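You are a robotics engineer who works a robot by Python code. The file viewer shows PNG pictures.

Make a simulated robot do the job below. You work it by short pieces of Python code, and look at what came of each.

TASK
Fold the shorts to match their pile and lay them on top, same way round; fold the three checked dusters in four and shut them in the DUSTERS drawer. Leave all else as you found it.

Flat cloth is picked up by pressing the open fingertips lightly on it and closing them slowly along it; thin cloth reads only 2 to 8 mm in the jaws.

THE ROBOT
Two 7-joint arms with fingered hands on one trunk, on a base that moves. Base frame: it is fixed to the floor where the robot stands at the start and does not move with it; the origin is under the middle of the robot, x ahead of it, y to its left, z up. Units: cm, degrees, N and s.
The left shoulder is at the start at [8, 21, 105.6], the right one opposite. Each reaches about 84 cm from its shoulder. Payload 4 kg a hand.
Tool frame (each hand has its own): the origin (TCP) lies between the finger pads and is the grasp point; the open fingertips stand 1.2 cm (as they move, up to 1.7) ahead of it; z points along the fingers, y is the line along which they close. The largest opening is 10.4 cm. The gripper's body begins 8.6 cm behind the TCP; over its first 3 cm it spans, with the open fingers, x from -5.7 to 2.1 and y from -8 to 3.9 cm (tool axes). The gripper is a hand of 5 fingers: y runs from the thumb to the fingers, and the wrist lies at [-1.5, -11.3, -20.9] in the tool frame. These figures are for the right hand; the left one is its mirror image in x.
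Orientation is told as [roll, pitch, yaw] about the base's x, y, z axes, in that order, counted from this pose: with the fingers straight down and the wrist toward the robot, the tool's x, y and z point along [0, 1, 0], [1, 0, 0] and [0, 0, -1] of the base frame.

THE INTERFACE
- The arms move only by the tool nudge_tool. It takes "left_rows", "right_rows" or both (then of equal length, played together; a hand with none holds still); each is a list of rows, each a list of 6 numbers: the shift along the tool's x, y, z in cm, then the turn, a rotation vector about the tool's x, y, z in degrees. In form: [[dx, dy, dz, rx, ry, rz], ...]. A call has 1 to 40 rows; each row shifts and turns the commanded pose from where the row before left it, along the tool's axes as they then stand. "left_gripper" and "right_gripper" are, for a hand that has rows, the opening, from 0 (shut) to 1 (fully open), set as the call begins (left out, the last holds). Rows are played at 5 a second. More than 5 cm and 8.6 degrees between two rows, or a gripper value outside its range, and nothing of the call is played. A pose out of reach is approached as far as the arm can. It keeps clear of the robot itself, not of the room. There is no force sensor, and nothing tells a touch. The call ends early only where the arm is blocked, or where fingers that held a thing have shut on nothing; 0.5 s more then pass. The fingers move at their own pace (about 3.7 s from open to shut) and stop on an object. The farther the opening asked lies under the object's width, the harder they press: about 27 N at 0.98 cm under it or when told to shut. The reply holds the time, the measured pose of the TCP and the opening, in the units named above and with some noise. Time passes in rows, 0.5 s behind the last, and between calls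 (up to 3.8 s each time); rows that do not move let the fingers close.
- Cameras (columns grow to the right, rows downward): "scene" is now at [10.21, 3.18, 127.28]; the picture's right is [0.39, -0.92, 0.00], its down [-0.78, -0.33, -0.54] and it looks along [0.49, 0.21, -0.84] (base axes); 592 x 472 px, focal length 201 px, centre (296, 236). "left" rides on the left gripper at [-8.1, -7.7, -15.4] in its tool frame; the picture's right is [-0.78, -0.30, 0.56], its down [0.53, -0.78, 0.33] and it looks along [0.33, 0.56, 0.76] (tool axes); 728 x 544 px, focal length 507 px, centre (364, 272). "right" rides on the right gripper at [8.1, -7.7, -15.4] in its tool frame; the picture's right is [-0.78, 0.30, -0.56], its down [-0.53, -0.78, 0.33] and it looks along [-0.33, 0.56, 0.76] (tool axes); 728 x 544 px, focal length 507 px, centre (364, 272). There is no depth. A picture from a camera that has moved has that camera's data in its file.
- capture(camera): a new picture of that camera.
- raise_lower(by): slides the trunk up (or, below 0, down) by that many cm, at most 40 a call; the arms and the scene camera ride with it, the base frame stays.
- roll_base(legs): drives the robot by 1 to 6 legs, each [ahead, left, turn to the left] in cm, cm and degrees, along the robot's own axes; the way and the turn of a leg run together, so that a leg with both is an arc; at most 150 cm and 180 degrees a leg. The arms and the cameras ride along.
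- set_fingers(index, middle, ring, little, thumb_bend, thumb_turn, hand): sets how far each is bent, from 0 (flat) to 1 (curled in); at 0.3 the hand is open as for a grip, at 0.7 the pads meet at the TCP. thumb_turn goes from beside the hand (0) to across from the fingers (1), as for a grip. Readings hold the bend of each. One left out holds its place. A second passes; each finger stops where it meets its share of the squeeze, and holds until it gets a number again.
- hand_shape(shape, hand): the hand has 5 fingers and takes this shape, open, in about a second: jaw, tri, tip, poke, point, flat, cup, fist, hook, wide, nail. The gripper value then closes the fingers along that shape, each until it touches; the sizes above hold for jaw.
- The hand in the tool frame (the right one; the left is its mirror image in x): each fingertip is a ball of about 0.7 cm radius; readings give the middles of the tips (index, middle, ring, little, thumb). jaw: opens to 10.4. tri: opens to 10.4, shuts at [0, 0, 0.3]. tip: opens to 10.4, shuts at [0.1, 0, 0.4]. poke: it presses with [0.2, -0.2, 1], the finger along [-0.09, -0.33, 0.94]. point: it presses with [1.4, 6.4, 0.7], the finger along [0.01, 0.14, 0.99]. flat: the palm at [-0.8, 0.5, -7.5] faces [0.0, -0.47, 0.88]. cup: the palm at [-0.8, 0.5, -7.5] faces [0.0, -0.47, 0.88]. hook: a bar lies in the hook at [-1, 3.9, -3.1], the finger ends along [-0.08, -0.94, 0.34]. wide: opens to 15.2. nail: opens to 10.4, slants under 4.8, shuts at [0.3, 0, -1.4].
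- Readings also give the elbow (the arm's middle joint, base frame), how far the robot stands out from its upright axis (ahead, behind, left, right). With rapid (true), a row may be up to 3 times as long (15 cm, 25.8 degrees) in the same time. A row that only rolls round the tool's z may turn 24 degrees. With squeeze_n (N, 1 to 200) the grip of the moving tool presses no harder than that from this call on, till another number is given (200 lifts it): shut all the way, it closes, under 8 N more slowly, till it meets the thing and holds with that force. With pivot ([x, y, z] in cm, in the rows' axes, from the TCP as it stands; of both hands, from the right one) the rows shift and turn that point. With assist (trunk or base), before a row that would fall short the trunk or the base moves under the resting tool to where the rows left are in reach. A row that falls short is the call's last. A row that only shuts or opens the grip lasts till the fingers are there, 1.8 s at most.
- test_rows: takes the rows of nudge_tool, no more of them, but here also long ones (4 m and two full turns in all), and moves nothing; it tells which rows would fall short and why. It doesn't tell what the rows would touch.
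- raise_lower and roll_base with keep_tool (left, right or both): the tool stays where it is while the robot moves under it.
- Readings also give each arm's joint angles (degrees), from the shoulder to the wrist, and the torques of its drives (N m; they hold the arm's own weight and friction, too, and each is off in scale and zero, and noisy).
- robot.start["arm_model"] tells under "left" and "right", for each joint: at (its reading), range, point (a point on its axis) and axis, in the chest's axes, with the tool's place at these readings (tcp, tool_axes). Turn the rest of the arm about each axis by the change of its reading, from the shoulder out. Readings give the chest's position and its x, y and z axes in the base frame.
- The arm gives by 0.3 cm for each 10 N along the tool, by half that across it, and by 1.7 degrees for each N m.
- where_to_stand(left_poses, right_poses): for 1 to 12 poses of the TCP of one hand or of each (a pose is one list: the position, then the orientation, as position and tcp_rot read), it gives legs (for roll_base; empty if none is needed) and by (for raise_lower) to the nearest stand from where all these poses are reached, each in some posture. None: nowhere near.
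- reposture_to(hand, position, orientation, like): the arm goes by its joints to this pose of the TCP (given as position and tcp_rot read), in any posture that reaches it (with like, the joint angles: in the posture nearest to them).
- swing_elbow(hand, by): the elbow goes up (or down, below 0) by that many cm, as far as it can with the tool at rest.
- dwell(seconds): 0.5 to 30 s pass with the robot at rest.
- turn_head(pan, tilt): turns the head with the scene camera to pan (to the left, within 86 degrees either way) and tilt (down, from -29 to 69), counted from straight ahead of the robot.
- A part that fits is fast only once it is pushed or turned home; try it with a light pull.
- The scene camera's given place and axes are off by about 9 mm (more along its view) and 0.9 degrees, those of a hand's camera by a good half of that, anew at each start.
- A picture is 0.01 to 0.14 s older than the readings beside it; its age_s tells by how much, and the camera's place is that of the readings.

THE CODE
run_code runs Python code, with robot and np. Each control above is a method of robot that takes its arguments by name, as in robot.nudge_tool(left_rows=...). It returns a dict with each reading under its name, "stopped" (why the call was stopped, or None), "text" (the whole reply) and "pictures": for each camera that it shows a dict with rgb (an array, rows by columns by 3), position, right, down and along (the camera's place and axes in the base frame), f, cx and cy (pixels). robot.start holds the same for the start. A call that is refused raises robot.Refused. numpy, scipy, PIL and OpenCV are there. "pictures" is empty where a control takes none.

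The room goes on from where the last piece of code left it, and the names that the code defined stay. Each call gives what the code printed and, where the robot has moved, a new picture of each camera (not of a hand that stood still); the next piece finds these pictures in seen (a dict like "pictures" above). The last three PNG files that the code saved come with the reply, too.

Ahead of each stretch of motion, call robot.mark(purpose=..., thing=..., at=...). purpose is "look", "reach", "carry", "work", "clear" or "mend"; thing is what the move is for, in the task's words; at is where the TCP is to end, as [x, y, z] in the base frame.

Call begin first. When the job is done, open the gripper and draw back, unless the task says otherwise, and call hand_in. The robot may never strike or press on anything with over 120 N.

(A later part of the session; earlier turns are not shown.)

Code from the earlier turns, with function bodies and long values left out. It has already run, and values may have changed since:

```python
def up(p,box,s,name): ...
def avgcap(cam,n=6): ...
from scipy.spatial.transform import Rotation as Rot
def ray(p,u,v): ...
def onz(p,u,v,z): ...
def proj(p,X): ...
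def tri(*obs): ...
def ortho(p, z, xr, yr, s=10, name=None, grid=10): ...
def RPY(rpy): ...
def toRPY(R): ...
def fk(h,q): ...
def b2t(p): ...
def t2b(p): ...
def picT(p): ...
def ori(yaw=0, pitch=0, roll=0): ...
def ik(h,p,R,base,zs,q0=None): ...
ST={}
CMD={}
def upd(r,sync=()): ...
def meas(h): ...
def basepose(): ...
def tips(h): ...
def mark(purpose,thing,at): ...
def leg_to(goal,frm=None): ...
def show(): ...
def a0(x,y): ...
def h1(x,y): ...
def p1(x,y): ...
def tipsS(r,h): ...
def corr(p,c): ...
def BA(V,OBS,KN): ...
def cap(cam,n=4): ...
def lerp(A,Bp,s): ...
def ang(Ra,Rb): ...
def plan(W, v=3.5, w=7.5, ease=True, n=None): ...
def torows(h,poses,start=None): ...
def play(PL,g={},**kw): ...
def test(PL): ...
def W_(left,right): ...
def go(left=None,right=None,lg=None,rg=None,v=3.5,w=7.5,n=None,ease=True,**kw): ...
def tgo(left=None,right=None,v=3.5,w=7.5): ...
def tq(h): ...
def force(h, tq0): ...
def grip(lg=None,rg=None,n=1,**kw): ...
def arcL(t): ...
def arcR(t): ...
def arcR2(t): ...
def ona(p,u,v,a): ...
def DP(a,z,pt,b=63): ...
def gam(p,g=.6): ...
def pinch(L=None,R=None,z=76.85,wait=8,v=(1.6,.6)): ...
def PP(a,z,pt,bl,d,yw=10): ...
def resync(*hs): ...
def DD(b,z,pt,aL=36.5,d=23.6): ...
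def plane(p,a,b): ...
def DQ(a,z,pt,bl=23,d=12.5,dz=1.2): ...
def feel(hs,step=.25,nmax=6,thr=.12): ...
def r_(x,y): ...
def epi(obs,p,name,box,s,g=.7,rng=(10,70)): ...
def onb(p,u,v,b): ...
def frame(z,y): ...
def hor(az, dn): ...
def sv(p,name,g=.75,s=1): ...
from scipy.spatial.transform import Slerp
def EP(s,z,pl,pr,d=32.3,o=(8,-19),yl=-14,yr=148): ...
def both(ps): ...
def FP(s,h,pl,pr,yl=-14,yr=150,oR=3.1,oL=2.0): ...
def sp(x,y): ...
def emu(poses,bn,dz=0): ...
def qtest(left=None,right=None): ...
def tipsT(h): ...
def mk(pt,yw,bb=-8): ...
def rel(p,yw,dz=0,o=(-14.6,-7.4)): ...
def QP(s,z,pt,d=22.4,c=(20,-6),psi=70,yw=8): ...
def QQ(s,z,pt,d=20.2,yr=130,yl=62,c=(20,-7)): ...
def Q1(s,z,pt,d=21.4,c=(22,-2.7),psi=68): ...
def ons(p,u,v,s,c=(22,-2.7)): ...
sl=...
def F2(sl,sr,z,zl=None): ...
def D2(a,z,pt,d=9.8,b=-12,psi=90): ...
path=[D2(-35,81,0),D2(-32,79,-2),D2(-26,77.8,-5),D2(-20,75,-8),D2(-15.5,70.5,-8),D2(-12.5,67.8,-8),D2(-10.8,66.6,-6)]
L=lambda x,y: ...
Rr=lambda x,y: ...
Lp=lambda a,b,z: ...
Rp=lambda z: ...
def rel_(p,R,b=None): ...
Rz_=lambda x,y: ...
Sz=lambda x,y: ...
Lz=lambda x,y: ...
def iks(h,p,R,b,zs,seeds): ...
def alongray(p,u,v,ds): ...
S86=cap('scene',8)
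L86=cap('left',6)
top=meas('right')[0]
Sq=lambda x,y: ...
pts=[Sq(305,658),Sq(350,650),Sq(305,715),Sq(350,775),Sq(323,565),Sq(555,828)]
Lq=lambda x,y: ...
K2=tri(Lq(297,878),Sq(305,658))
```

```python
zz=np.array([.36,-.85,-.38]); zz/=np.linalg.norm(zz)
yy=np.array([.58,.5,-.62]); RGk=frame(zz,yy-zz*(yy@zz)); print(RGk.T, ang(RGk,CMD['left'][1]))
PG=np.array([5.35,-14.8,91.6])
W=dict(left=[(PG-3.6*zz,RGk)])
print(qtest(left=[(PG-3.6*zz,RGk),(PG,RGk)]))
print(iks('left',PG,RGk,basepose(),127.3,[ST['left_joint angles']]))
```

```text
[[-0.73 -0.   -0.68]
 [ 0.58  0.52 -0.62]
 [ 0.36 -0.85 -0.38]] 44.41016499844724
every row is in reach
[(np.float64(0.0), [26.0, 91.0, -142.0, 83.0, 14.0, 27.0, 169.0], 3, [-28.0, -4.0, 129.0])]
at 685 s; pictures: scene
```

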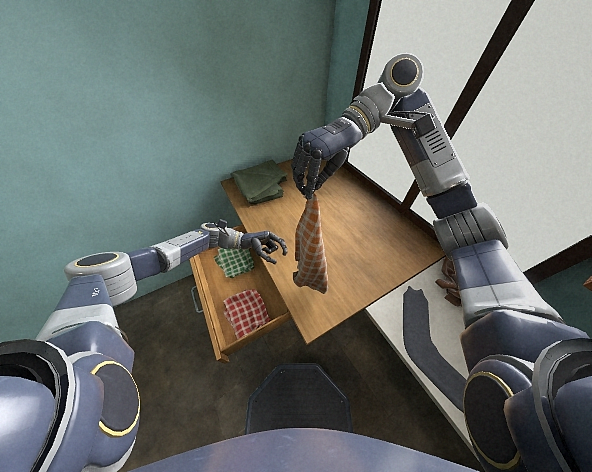

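```python
yy=np.array([.67,.51,-.54]); RGk=frame(zz,yy-zz*(yy@zz))
print(qtest(left=[(PG-3.4*zz,RGk),(PG,RGk)]))
mark('reach','orange checked duster',PG)
go(left=[(PG-3.4*zz,RGk)],v=1.2,w=5); show()
L87=cap('left',4); S87=cap('scene',6)
up(gam(L87,.7),(270,230,530,490),4.2,'l.png'); up(gam(S87,.7),(265,240,335,300),14,'s.png')
print((proj(L87,K2[0])-[270,230])*4.2,(proj(S87,K2[0])-[265,240])*14)
```

```text
every row is in reach
t 687.0 base [-14.92 -51.08  59.9 ] chest z 127.14
left [  4.16 -11.97  92.85] z [ 0.36 -0.85 -0.38] y [ 0.67  0.52 -0.53] w 3.35 err [ 0.04 -0.06 -0.04] q [  35.   87. -134.   80.   -1.   32.  171.] elb [-33.36  -4.08 126.8 ]
right [  8.01 -15.06 124.45] z [-0.41 -0.02 -0.91] y [-0.91 -0.03  0.41] w 0.0 err [ 0.01 -0.06 -0.05] q [  19.   80.  -45.   68.  124. -105.  -57.] elb [ 30.08 -36.86 120.6 ]
[509.86 605.4 ] [393.57 450.54]
at 687 s; pictures: scene, left, l.png, s.png
```

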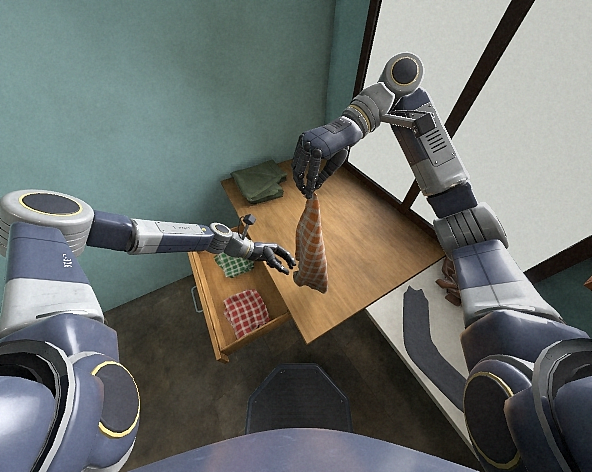

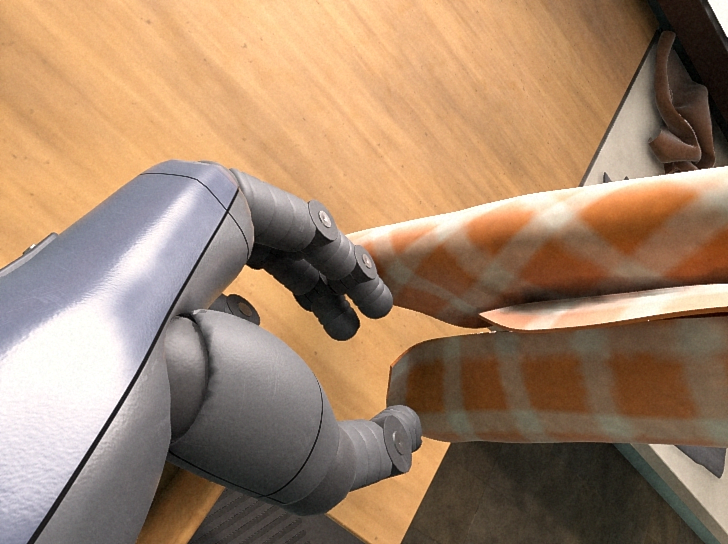

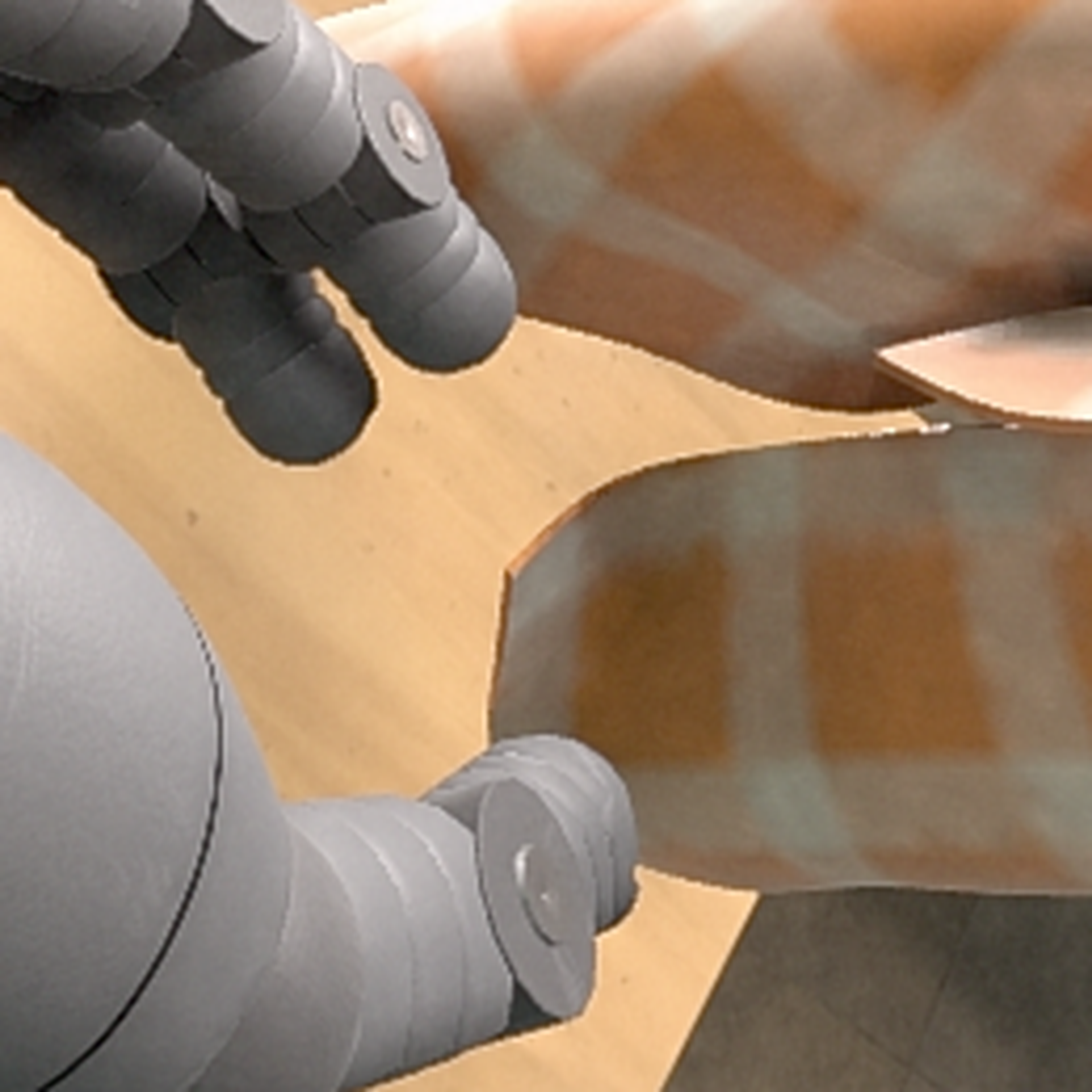

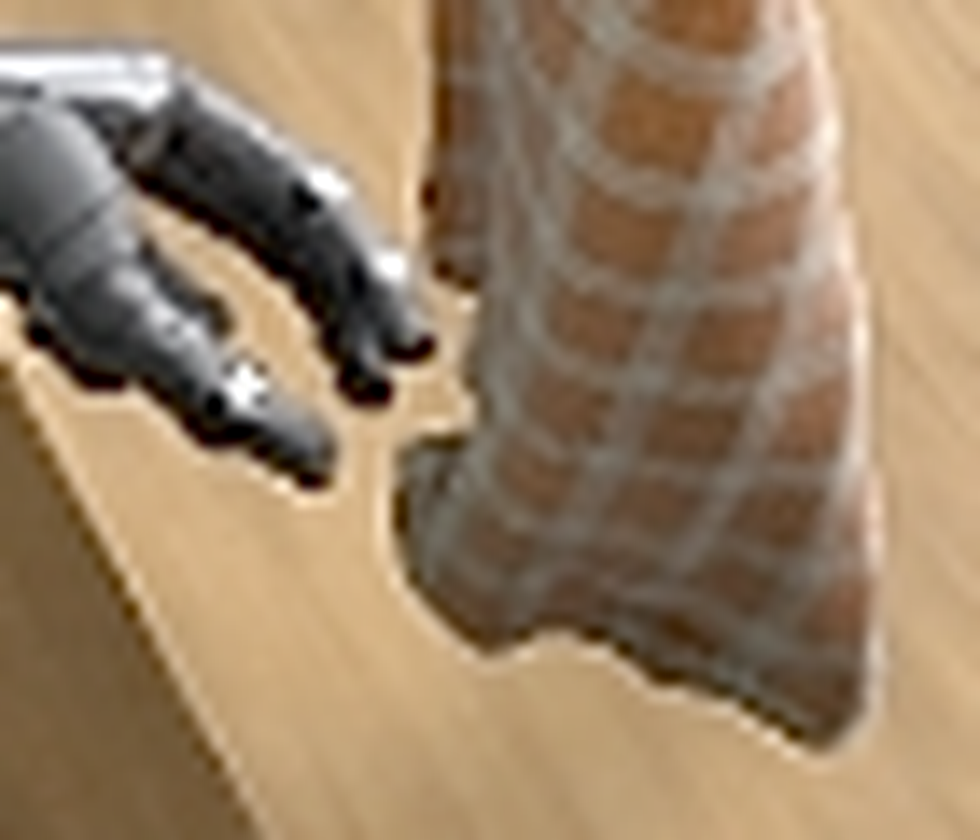

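```python
K=tri((L87,270+510/4.2,230+573/4.2),(S87,265+398/14,240+447/14)); print(K)
PG=K[0]+1.7*np.array([.41,-.81,-.41])-.2*RGk[:,0]; print(PG)
go(left=[(PG,RGk)],v=.9)
L88=cap('left',2); up(gam(L88,.7),(270,230,530,490),4.2,'l0.png')
grip(lg=0,n=8); print(ST['left_fingertips'],ST['left_grip_width'])
L89=cap('left',3); up(gam(L89,.7),(270,230,530,490),4.2,'l.png'); S89=cap('scene',4); up(gam(S89,.7),(265,240,335,300),14,'s.png')
```

```text
(array([  4.82, -13.55,  91.88]), [0.06, 0.06])
[  5.65 -14.94  91.34]
[[-0.86, 0.23, 0.36], [0.91, -0.12, 0.25], [2.49, -0.48, -6.43], [3.77, -0.57, -7.1], [-0.06, -0.77, 0.25]] 0.0
at 694 s; pictures: scene, left, l0.png, l.png, s.png
```

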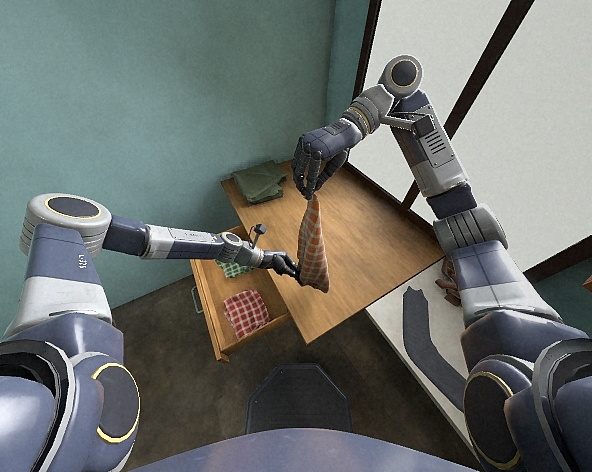

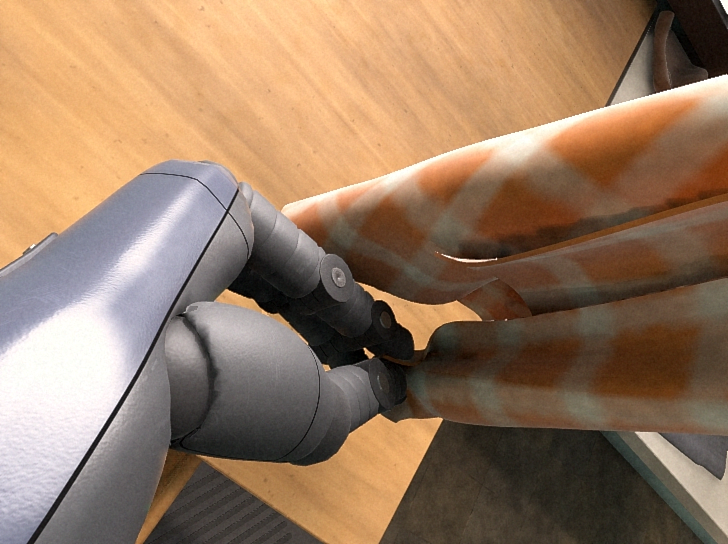

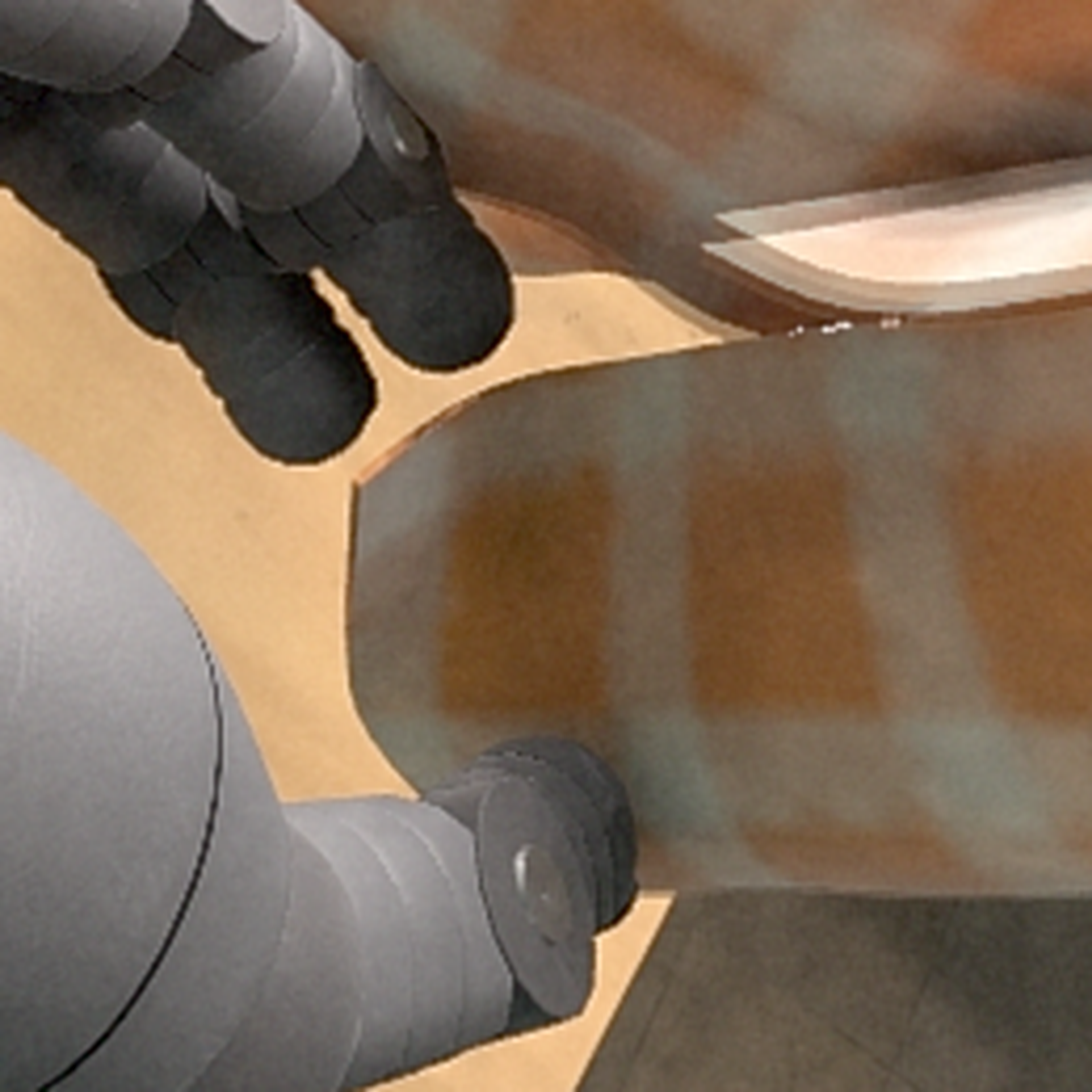

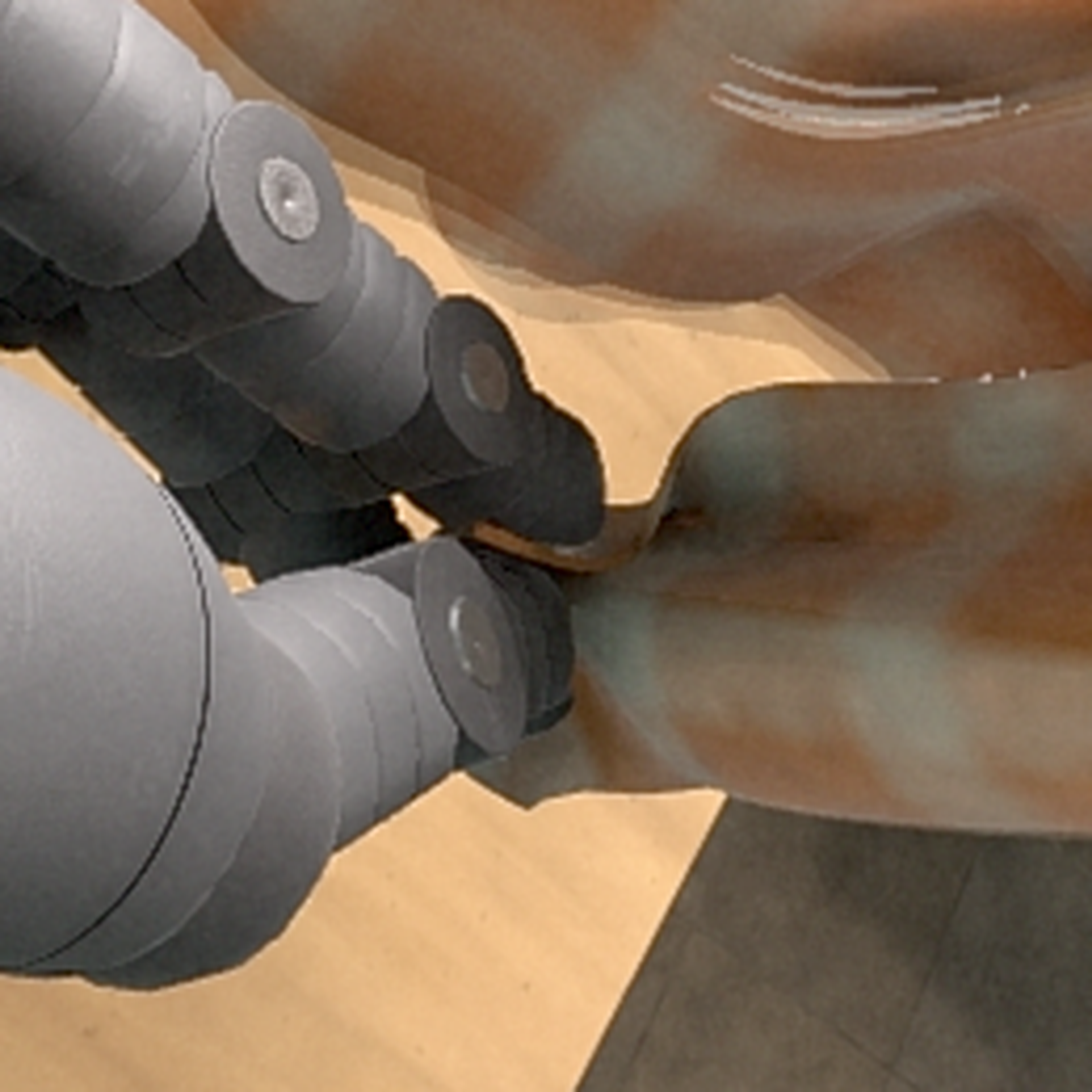

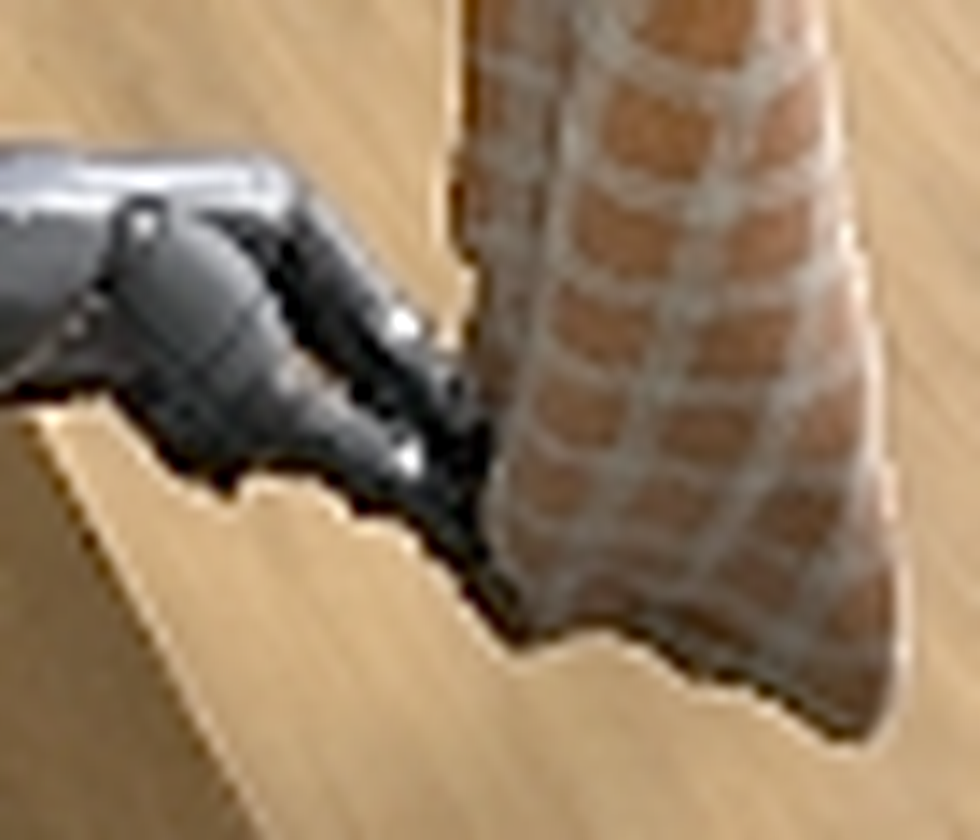

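```python
psi=70; u_=np.array([np.cos(np.radians(psi)),np.sin(np.radians(psi)),0]); n_=np.array([-u_[1],u_[0],0])
M0=(CMD['left'][0]+CMD['right'][0])/2; M1=np.array([18,-16,112.]); 
RL1=ori(45,30); RR1=ori(60,35)
def spread(t,d):
    th=np.radians(90*t); M=M0+(M1-M0)*min(1,t*1.15)
    e=np.sin(th)*n_+np.array([0,0,-np.cos(th)])
    Rr_=ori(182+(60-182)*t,24+11*t)
    return (M+e*d/2,sl(RGk,RL1,t)),(M-e*d/2,Rr_)
path=[spread(t,d) for t,d in[(.15,31.5),(.3,31),(.5,30.8),(.7,30.8),(.85,31),(1,31.2)]]
for p in path: print(p[0][0],p[1][0])
print(qtest(**both(path)))
print(iks('left',*path[-1][0],basepose(),127.3,[ST['left_joint angles'],[70,40,-60,130,40,-70,0]]))
print(iks('right',*path[-1][1],basepose(),127.3,[ST['right_joint angles'],[0,40,-20,110,20,-70,0]]))
```

```text
Traceback (most recent call last):
  File "code241", line 9, in <module>
    path=[spread(t,d) for t,d in[(.15,31.5),(.3,31),(.5,30.8),(.7,30.8),(.85,31),(1,31.2)]]
          ~~~~~~^^^^^
  File "code241", line 8, in spread
    return (M+e*d/2,sl(RGk,RL1,t)),(M-e*d/2,Rr_)
                    ~~^^^^^^^^^^^
TypeError: 'int' object is not callable
at 694 s; pictures: none, as the robot has not moved
```

```python
def slp(R0,R1,t): return Slerp([0,1],Rot.from_matrix([R0,R1]))(t).as_matrix()
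def spread(t,d):
    th=np.radians(90*t); M=M0+(M1-M0)*min(1,t*1.15)
    e=np.sin(th)*n_+np.array([0,0,-np.cos(th)])
    Rr_=ori(182+(60-182)*t,24+11*t)
    return (M+e*d/2,slp(RGk,RL1,t)),(M-e*d/2,Rr_)
path=[spread(t,d) for t,d in[(.15,31.5),(.3,31),(.5,30.8),(.7,30.8),(.85,31),(1,31.2)]]
for p in path: print(p[0][0],p[1][0])
print(qtest(**both(path)))
print(iks('left',*path[-1][0],basepose(),127.3,[ST['left_joint angles'],[70,40,-60,130,40,-70,0]]))
print(iks('right',*path[-1][1],basepose(),127.3,[ST['right_joint angles'],[0,40,-20,110,20,-70,0]]))
```

```text
[  5.3  -13.89  93.31] [ 12.21 -16.41 123.94]
[  4.07 -12.92  95.52] [ 17.29 -17.73 123.14]
[  3.02 -11.84  99.38] [ 23.48 -19.29 121.15]
[  2.93 -11.11 104.21] [ 28.71 -20.49 118.2 ]
[  3.59 -10.82 108.29] [ 31.91 -21.13 115.53]
[  3.34 -10.66 112.  ] [ 32.66 -21.34 112.  ]
left hand would fall short: row 8 (row 8: the arm would meet the robot's body; short by 1.4 cm and 6.0 degrees; another posture of the arm reaches the last pose; with assist the robot looks for a place from which the rows are in reach)
[(np.float64(0.0), [27.0, 121.0, -116.0, 134.0, 22.0, -70.0, 125.0], 3, [-29.0, -9.0, 144.0]), (np.float64(0.0), [31.0, 34.0, -69.0, 134.0, -4.0, -87.0, 37.0], 13, [-31.0, -18.0, 102.0])]
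[(np.float64(0.0), [38.0, 14.0, -22.0, 129.0, 19.0, -71.0, -7.0], 18, [13.0, -54.0, 98.0]), (np.float64(0.0), [21.0, 13.0, -3.0, 129.0, 18.0, -72.0, -11.0], 18, [11.0, -52.0, 98.0])]
at 694 s; pictures: scene
```

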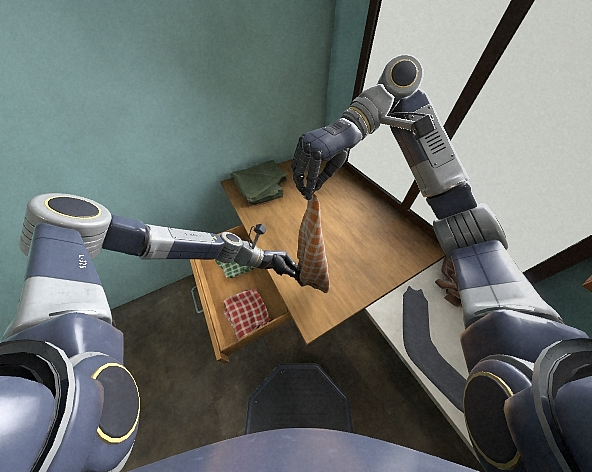

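```python
for M1,RL1 in [(np.array([18,-16,110.]),ori(20,20,-20)),(np.array([20,-11,110.]),ori(30,25,-15)),(np.array([20,-11,110.]),ori(40,30)),(np.array([21,-8,110.]),ori(45,30))]:
    path=[spread(t,d) for t,d in[(.15,31.5),(.3,31),(.5,30.8),(.7,30.8),(.85,31),(1,31.2)]]
    print(M1,qtest(**both(path)))
    print(iks('left',*path[-1][0],basepose(),127.3,[ST['left_joint angles']]))
```

```text
[ 18. -16. 110.] left hand would fall short: row 11, 13, 14, 15, 16 (row 11: the arm would meet the robot's body; short by 0.6 cm and 2.0 degrees; another posture of the arm reaches the last pose; with assist the robot looks for a place from which the rows are in reach)
[(np.float64(0.0), [54.0, 110.0, -112.0, 115.0, -23.0, 4.0, 144.0], 14, [-42.0, -9.0, 138.0])]
[ 20. -11. 110.] left hand would fall short: row 11, 12, 13, 14, 15, 16 (row 11: the arm would meet the robot's body; short by 1.6 cm and 5.0 degrees; another posture of the arm reaches the last pose; with assist the robot looks for a place from which the rows are in reach)
[(np.float64(0.0), [47.0, 115.0, -119.0, 114.0, -20.0, -14.0, 146.0], 9, [-39.0, -9.0, 141.0])]
[ 20. -11. 110.] left hand would fall short: row 10 (row 10: the arm would meet the robot's body; short by 1.6 cm and 6.0 degrees; another posture of the arm reaches the last pose; with assist the robot looks for a place from which the rows are in reach)
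[(np.float64(0.0), [29.0, 121.0, -126.0, 124.0, 8.0, -53.0, 130.0], 3, [-30.0, -9.0, 144.0])]
[ 21.  -8. 110.] every row is in reach
[(np.float64(0.0), [26.0, 121.0, -127.0, 118.0, 14.0, -53.0, 129.0], 3, [-29.0, -9.0, 144.0])]
at 694 s; pictures: scene
```

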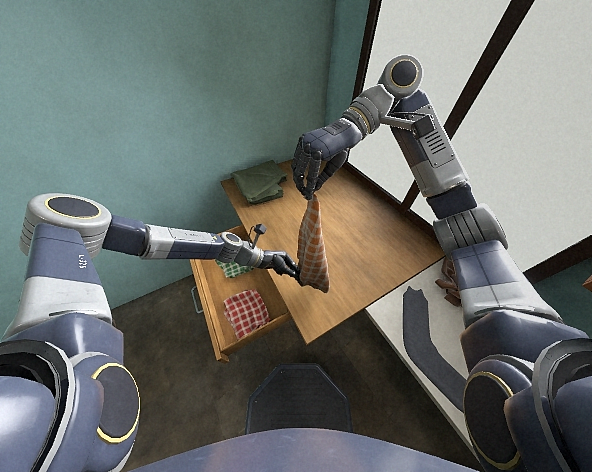

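```python
M1=np.array([22.5,-5,110.]); RL1=ori(50,35)
path=[spread(t,d) for t,d in[(.15,31.5),(.3,31),(.5,30.8),(.7,30.8),(.85,31),(1,31.2)]]
t=qtest(**both(path)); print(t)
if 'every' in t:
    mark('work','orange checked duster',path[-1][0][0])
    go(**both(path),v=2.2,w=6); show()
    e=b2t(ST['left_elbow'])[2]
    if e>112:
        r=robot.swing_elbow(hand='left',by=float(max(-40,106-e))); upd(r); print(r['stopped']); show()
    ps=cap('scene',4); sv(ps,'s.png',.75,2)
```

```text
every row is in reach
t 699.7 base [-14.92 -51.08  59.9 ] chest z 127.26
left [  7.82   0.29 109.94] z [ 0.37  0.44 -0.82] y [0.52 0.63 0.58] w 0.0 err [-0.02 -0.05 -0.06] q [  29.  105. -118.  113.   10.  -63.  116.] elb [-30.88  -5.12 136.1 ]
right [ 37.16 -10.34 109.97] z [ 0.28  0.5  -0.82] y [0.41 0.71 0.58] w 0.0 err [-0.   -0.01 -0.03] q [ 51.  37. -54. 105.  14. -54.  20.] elb [ 24.32 -53.8  102.7 ]
None
t 702.0 base [-14.92 -51.08  59.9 ] chest z 127.25
left [  7.87   0.23 109.99] z [ 0.37  0.44 -0.82] y [0.53 0.62 0.58] w 0.0 err [ 0.03 -0.11 -0.01] q [ 35.  45. -74. 113.  -3. -67.  48.] elb [-33.21 -13.25 105.7 ]
right [ 37.18 -10.37 109.99] z [ 0.28  0.5  -0.82] y [0.41 0.71 0.58] w 0.0 err [ 0.02 -0.03 -0.01] q [ 51.  38. -54. 105.  14. -54.  20.] elb [ 24.32 -53.8  102.7 ]
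at 702 s; pictures: scene, right, left, s.png
```

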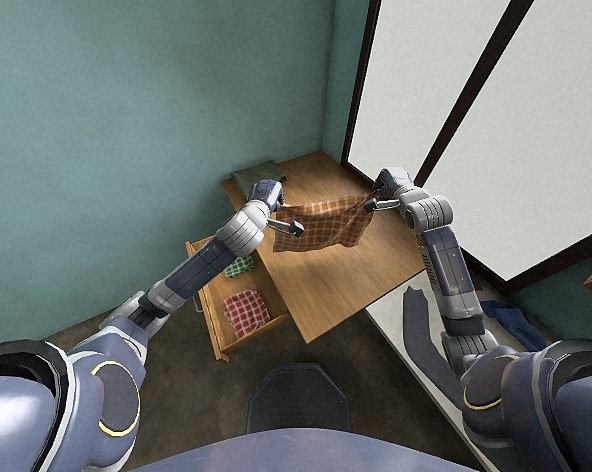

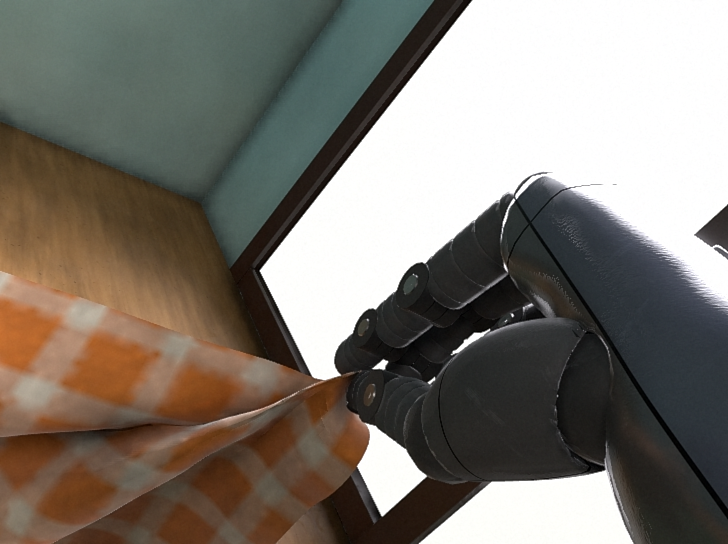

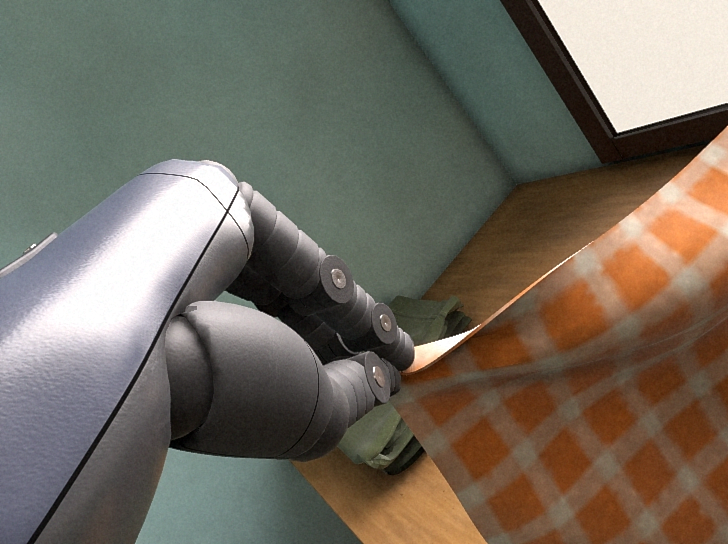

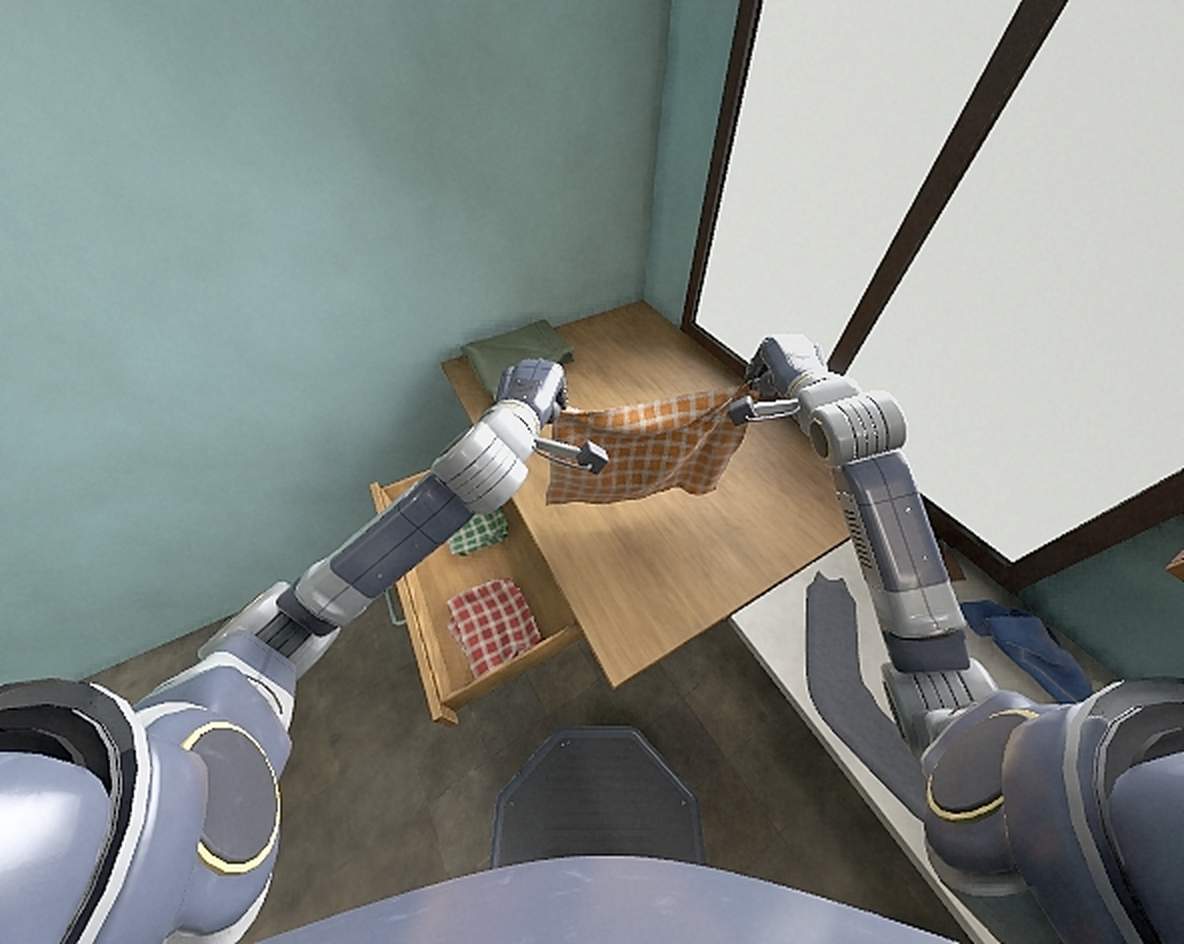

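```python
S90=cap('scene',10); R90=cap('right',4); L90=cap('left',4)
up(gam(S90,.7),(265,175,395,265),9,'s.png'); up(gam(R90,.7),(0,250,420,544),2.7,'r.png')
print(ST['right_fingertips'])
```

```text
[[0.7, 0.4, 0.53], [-1.16, -0.15, 0.32], [-2.79, 0.08, 0.03], [-4.2, 0.17, -1.24], [-0.21, -0.42, 0.17]]
at 702 s; pictures: s.png, r.png
```

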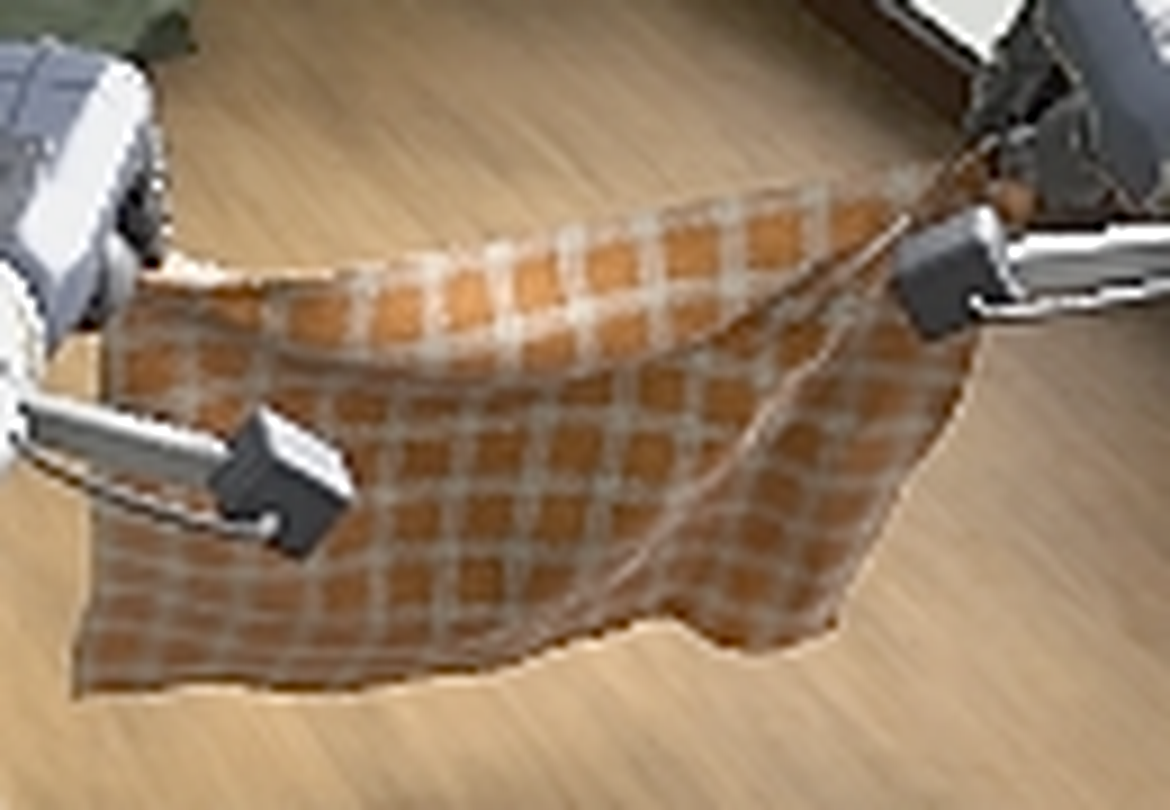

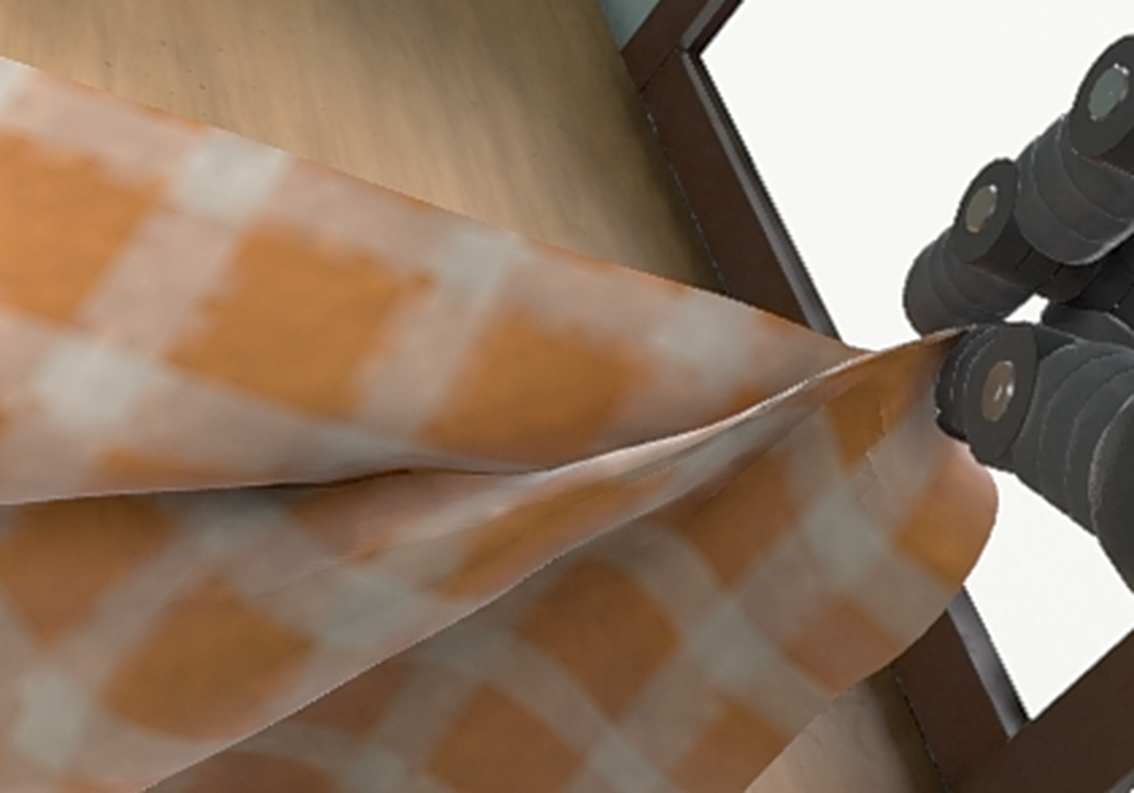

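```python
C2=np.array([24,-5.5,0.])
def LY(s,z,pt,d=32.0,yl=56,yr=60):
    P=C2+s*u_+[0,0,z]; return (P+n_*d/2,ori(yl,pt)),(P-n_*d/2,ori(yr,pt))
path=[LY(10,110.5,40),LY(17.5,109.5,45),LY(16,107,45),LY(6,98.5,42),LY(-4,89.5,40),LY(-12,82,38),LY(-17.5,78.7,38)]
t=qtest(**both(path)); print(t)
if 'every' in t:
    mark('carry','orange checked duster',path[-1][0][0])
    go(**both(path),v=[2.2,1.6,1.2,2.2,2.2,2,1.4]); show()
    S91=cap('scene',6); sv(S91,'s.png',.75,2); ortho(gam(S91,.75),76.3,(-5,55),(-38,25),14,'o.png',grid=5)
```

```text
every row is in reach
t 711.3 base [-14.92 -51.08  59.9 ] chest z 127.31
left [  3.01 -16.59  78.65] z [ 0.35  0.51 -0.79] y [0.45 0.65 0.62] w 0.0 err [ 0.04 -0.11 -0.05] q [  54.   22. -142.   80.  -66.  -74.  114.] elb [-35.66 -22.52 100.2 ]
right [ 33.06 -27.45  78.67] z [ 0.31  0.53 -0.79] y [0.39 0.68 0.62] w 0.0 err [ 0.01 -0.04 -0.03] q [  75.  -18.  -25.   81.   86.  -46. -112.] elb [ -4.03 -52.88  99.4 ]
at 711 s; pictures: scene, right, left, s.png, o.png
```

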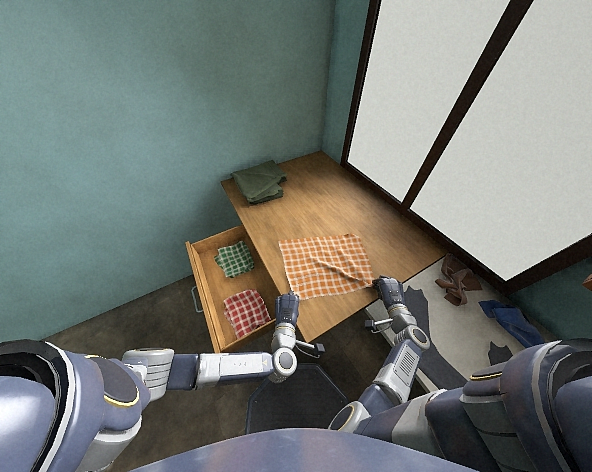

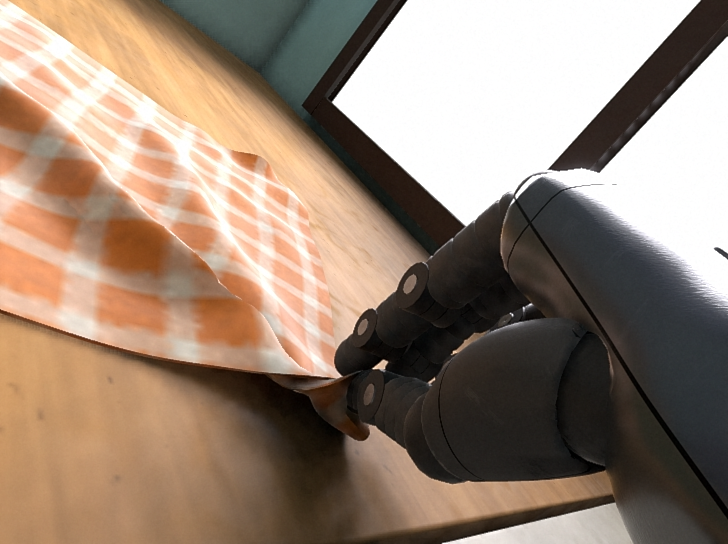

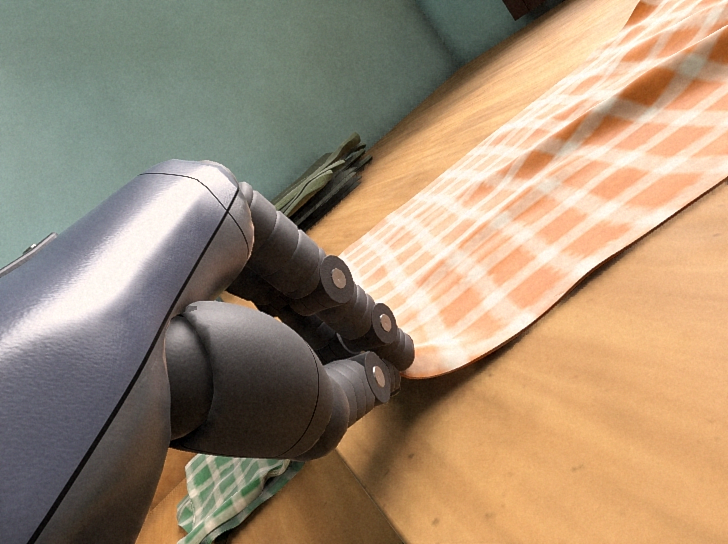

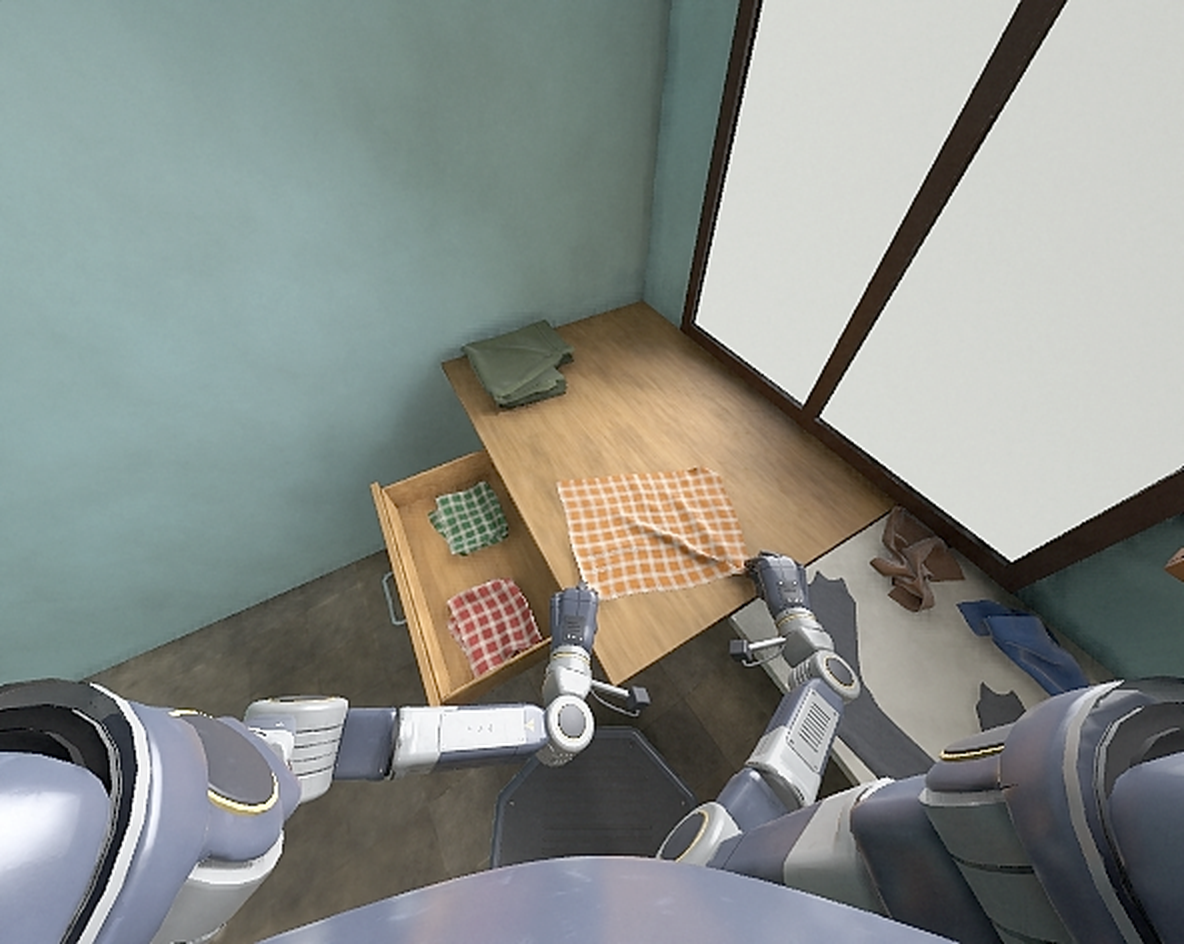

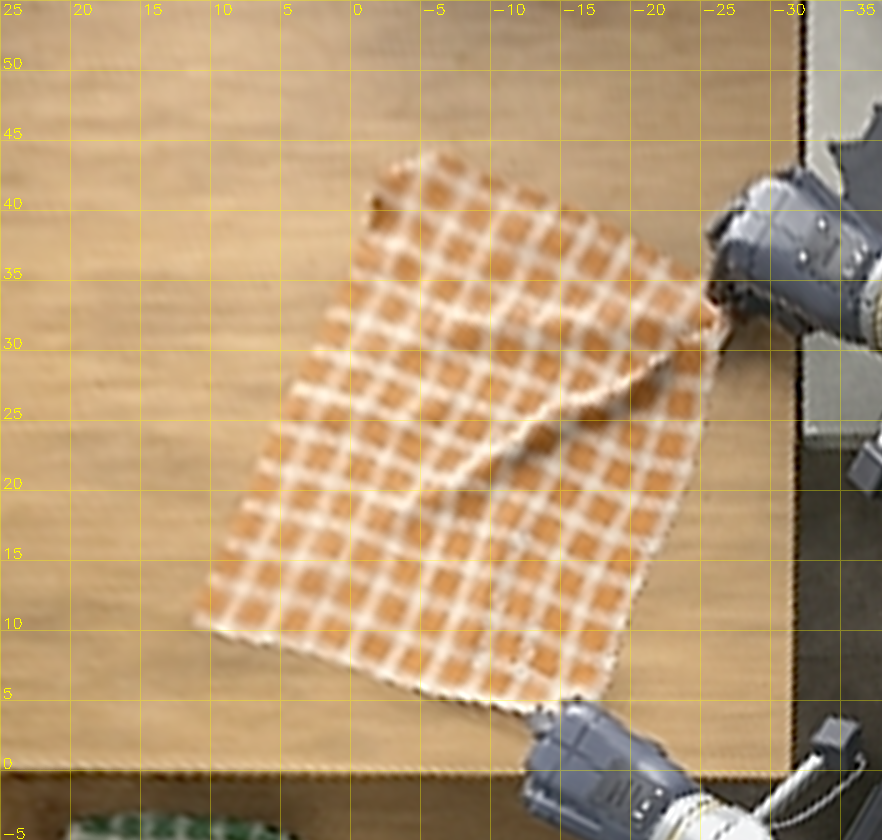

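```python
mark('clear','orange checked duster',LY(-20,84,30)[0][0])
go(**both([LY(-17.8,78.7,36,d=32.4)]),lg=.24,rg=.24,n=5)
go(**both([LY(-20,79.5,30,d=34),LY(-21,84,22,d=35),LY(-15,90,12,d=36,yl=62,yr=74)]),v=[1.0,2,2.5]); show()
S92=cap('scene',8); ortho(gam(S92,.75),76.3,(-5,55),(-38,25),14,'o.png',grid=5)
R92=cap('right',3); L92=cap('left',3)
```

```text
t 715.3 base [-14.92 -51.08  59.9 ] chest z 127.25
left [  2.05 -13.58  89.97] z [ 0.1   0.18 -0.98] y [0.47 0.86 0.21] w 2.46 err [ 0.09 -0.14 -0.03] q [  50.   23. -109.  111.  -23.  -82.   66.] elb [-35.41 -22.88  99.9 ]
right [ 35.77 -25.76  90.02] z [ 0.05  0.2  -0.98] y [0.27 0.94 0.2 ] w 2.43 err [-0.01 -0.    0.02] q [ 62.   8. -33. 101.  37. -70. -43.] elb [  9.19 -56.06  97.3 ]
at 715 s; pictures: scene, right, left, o.png
```

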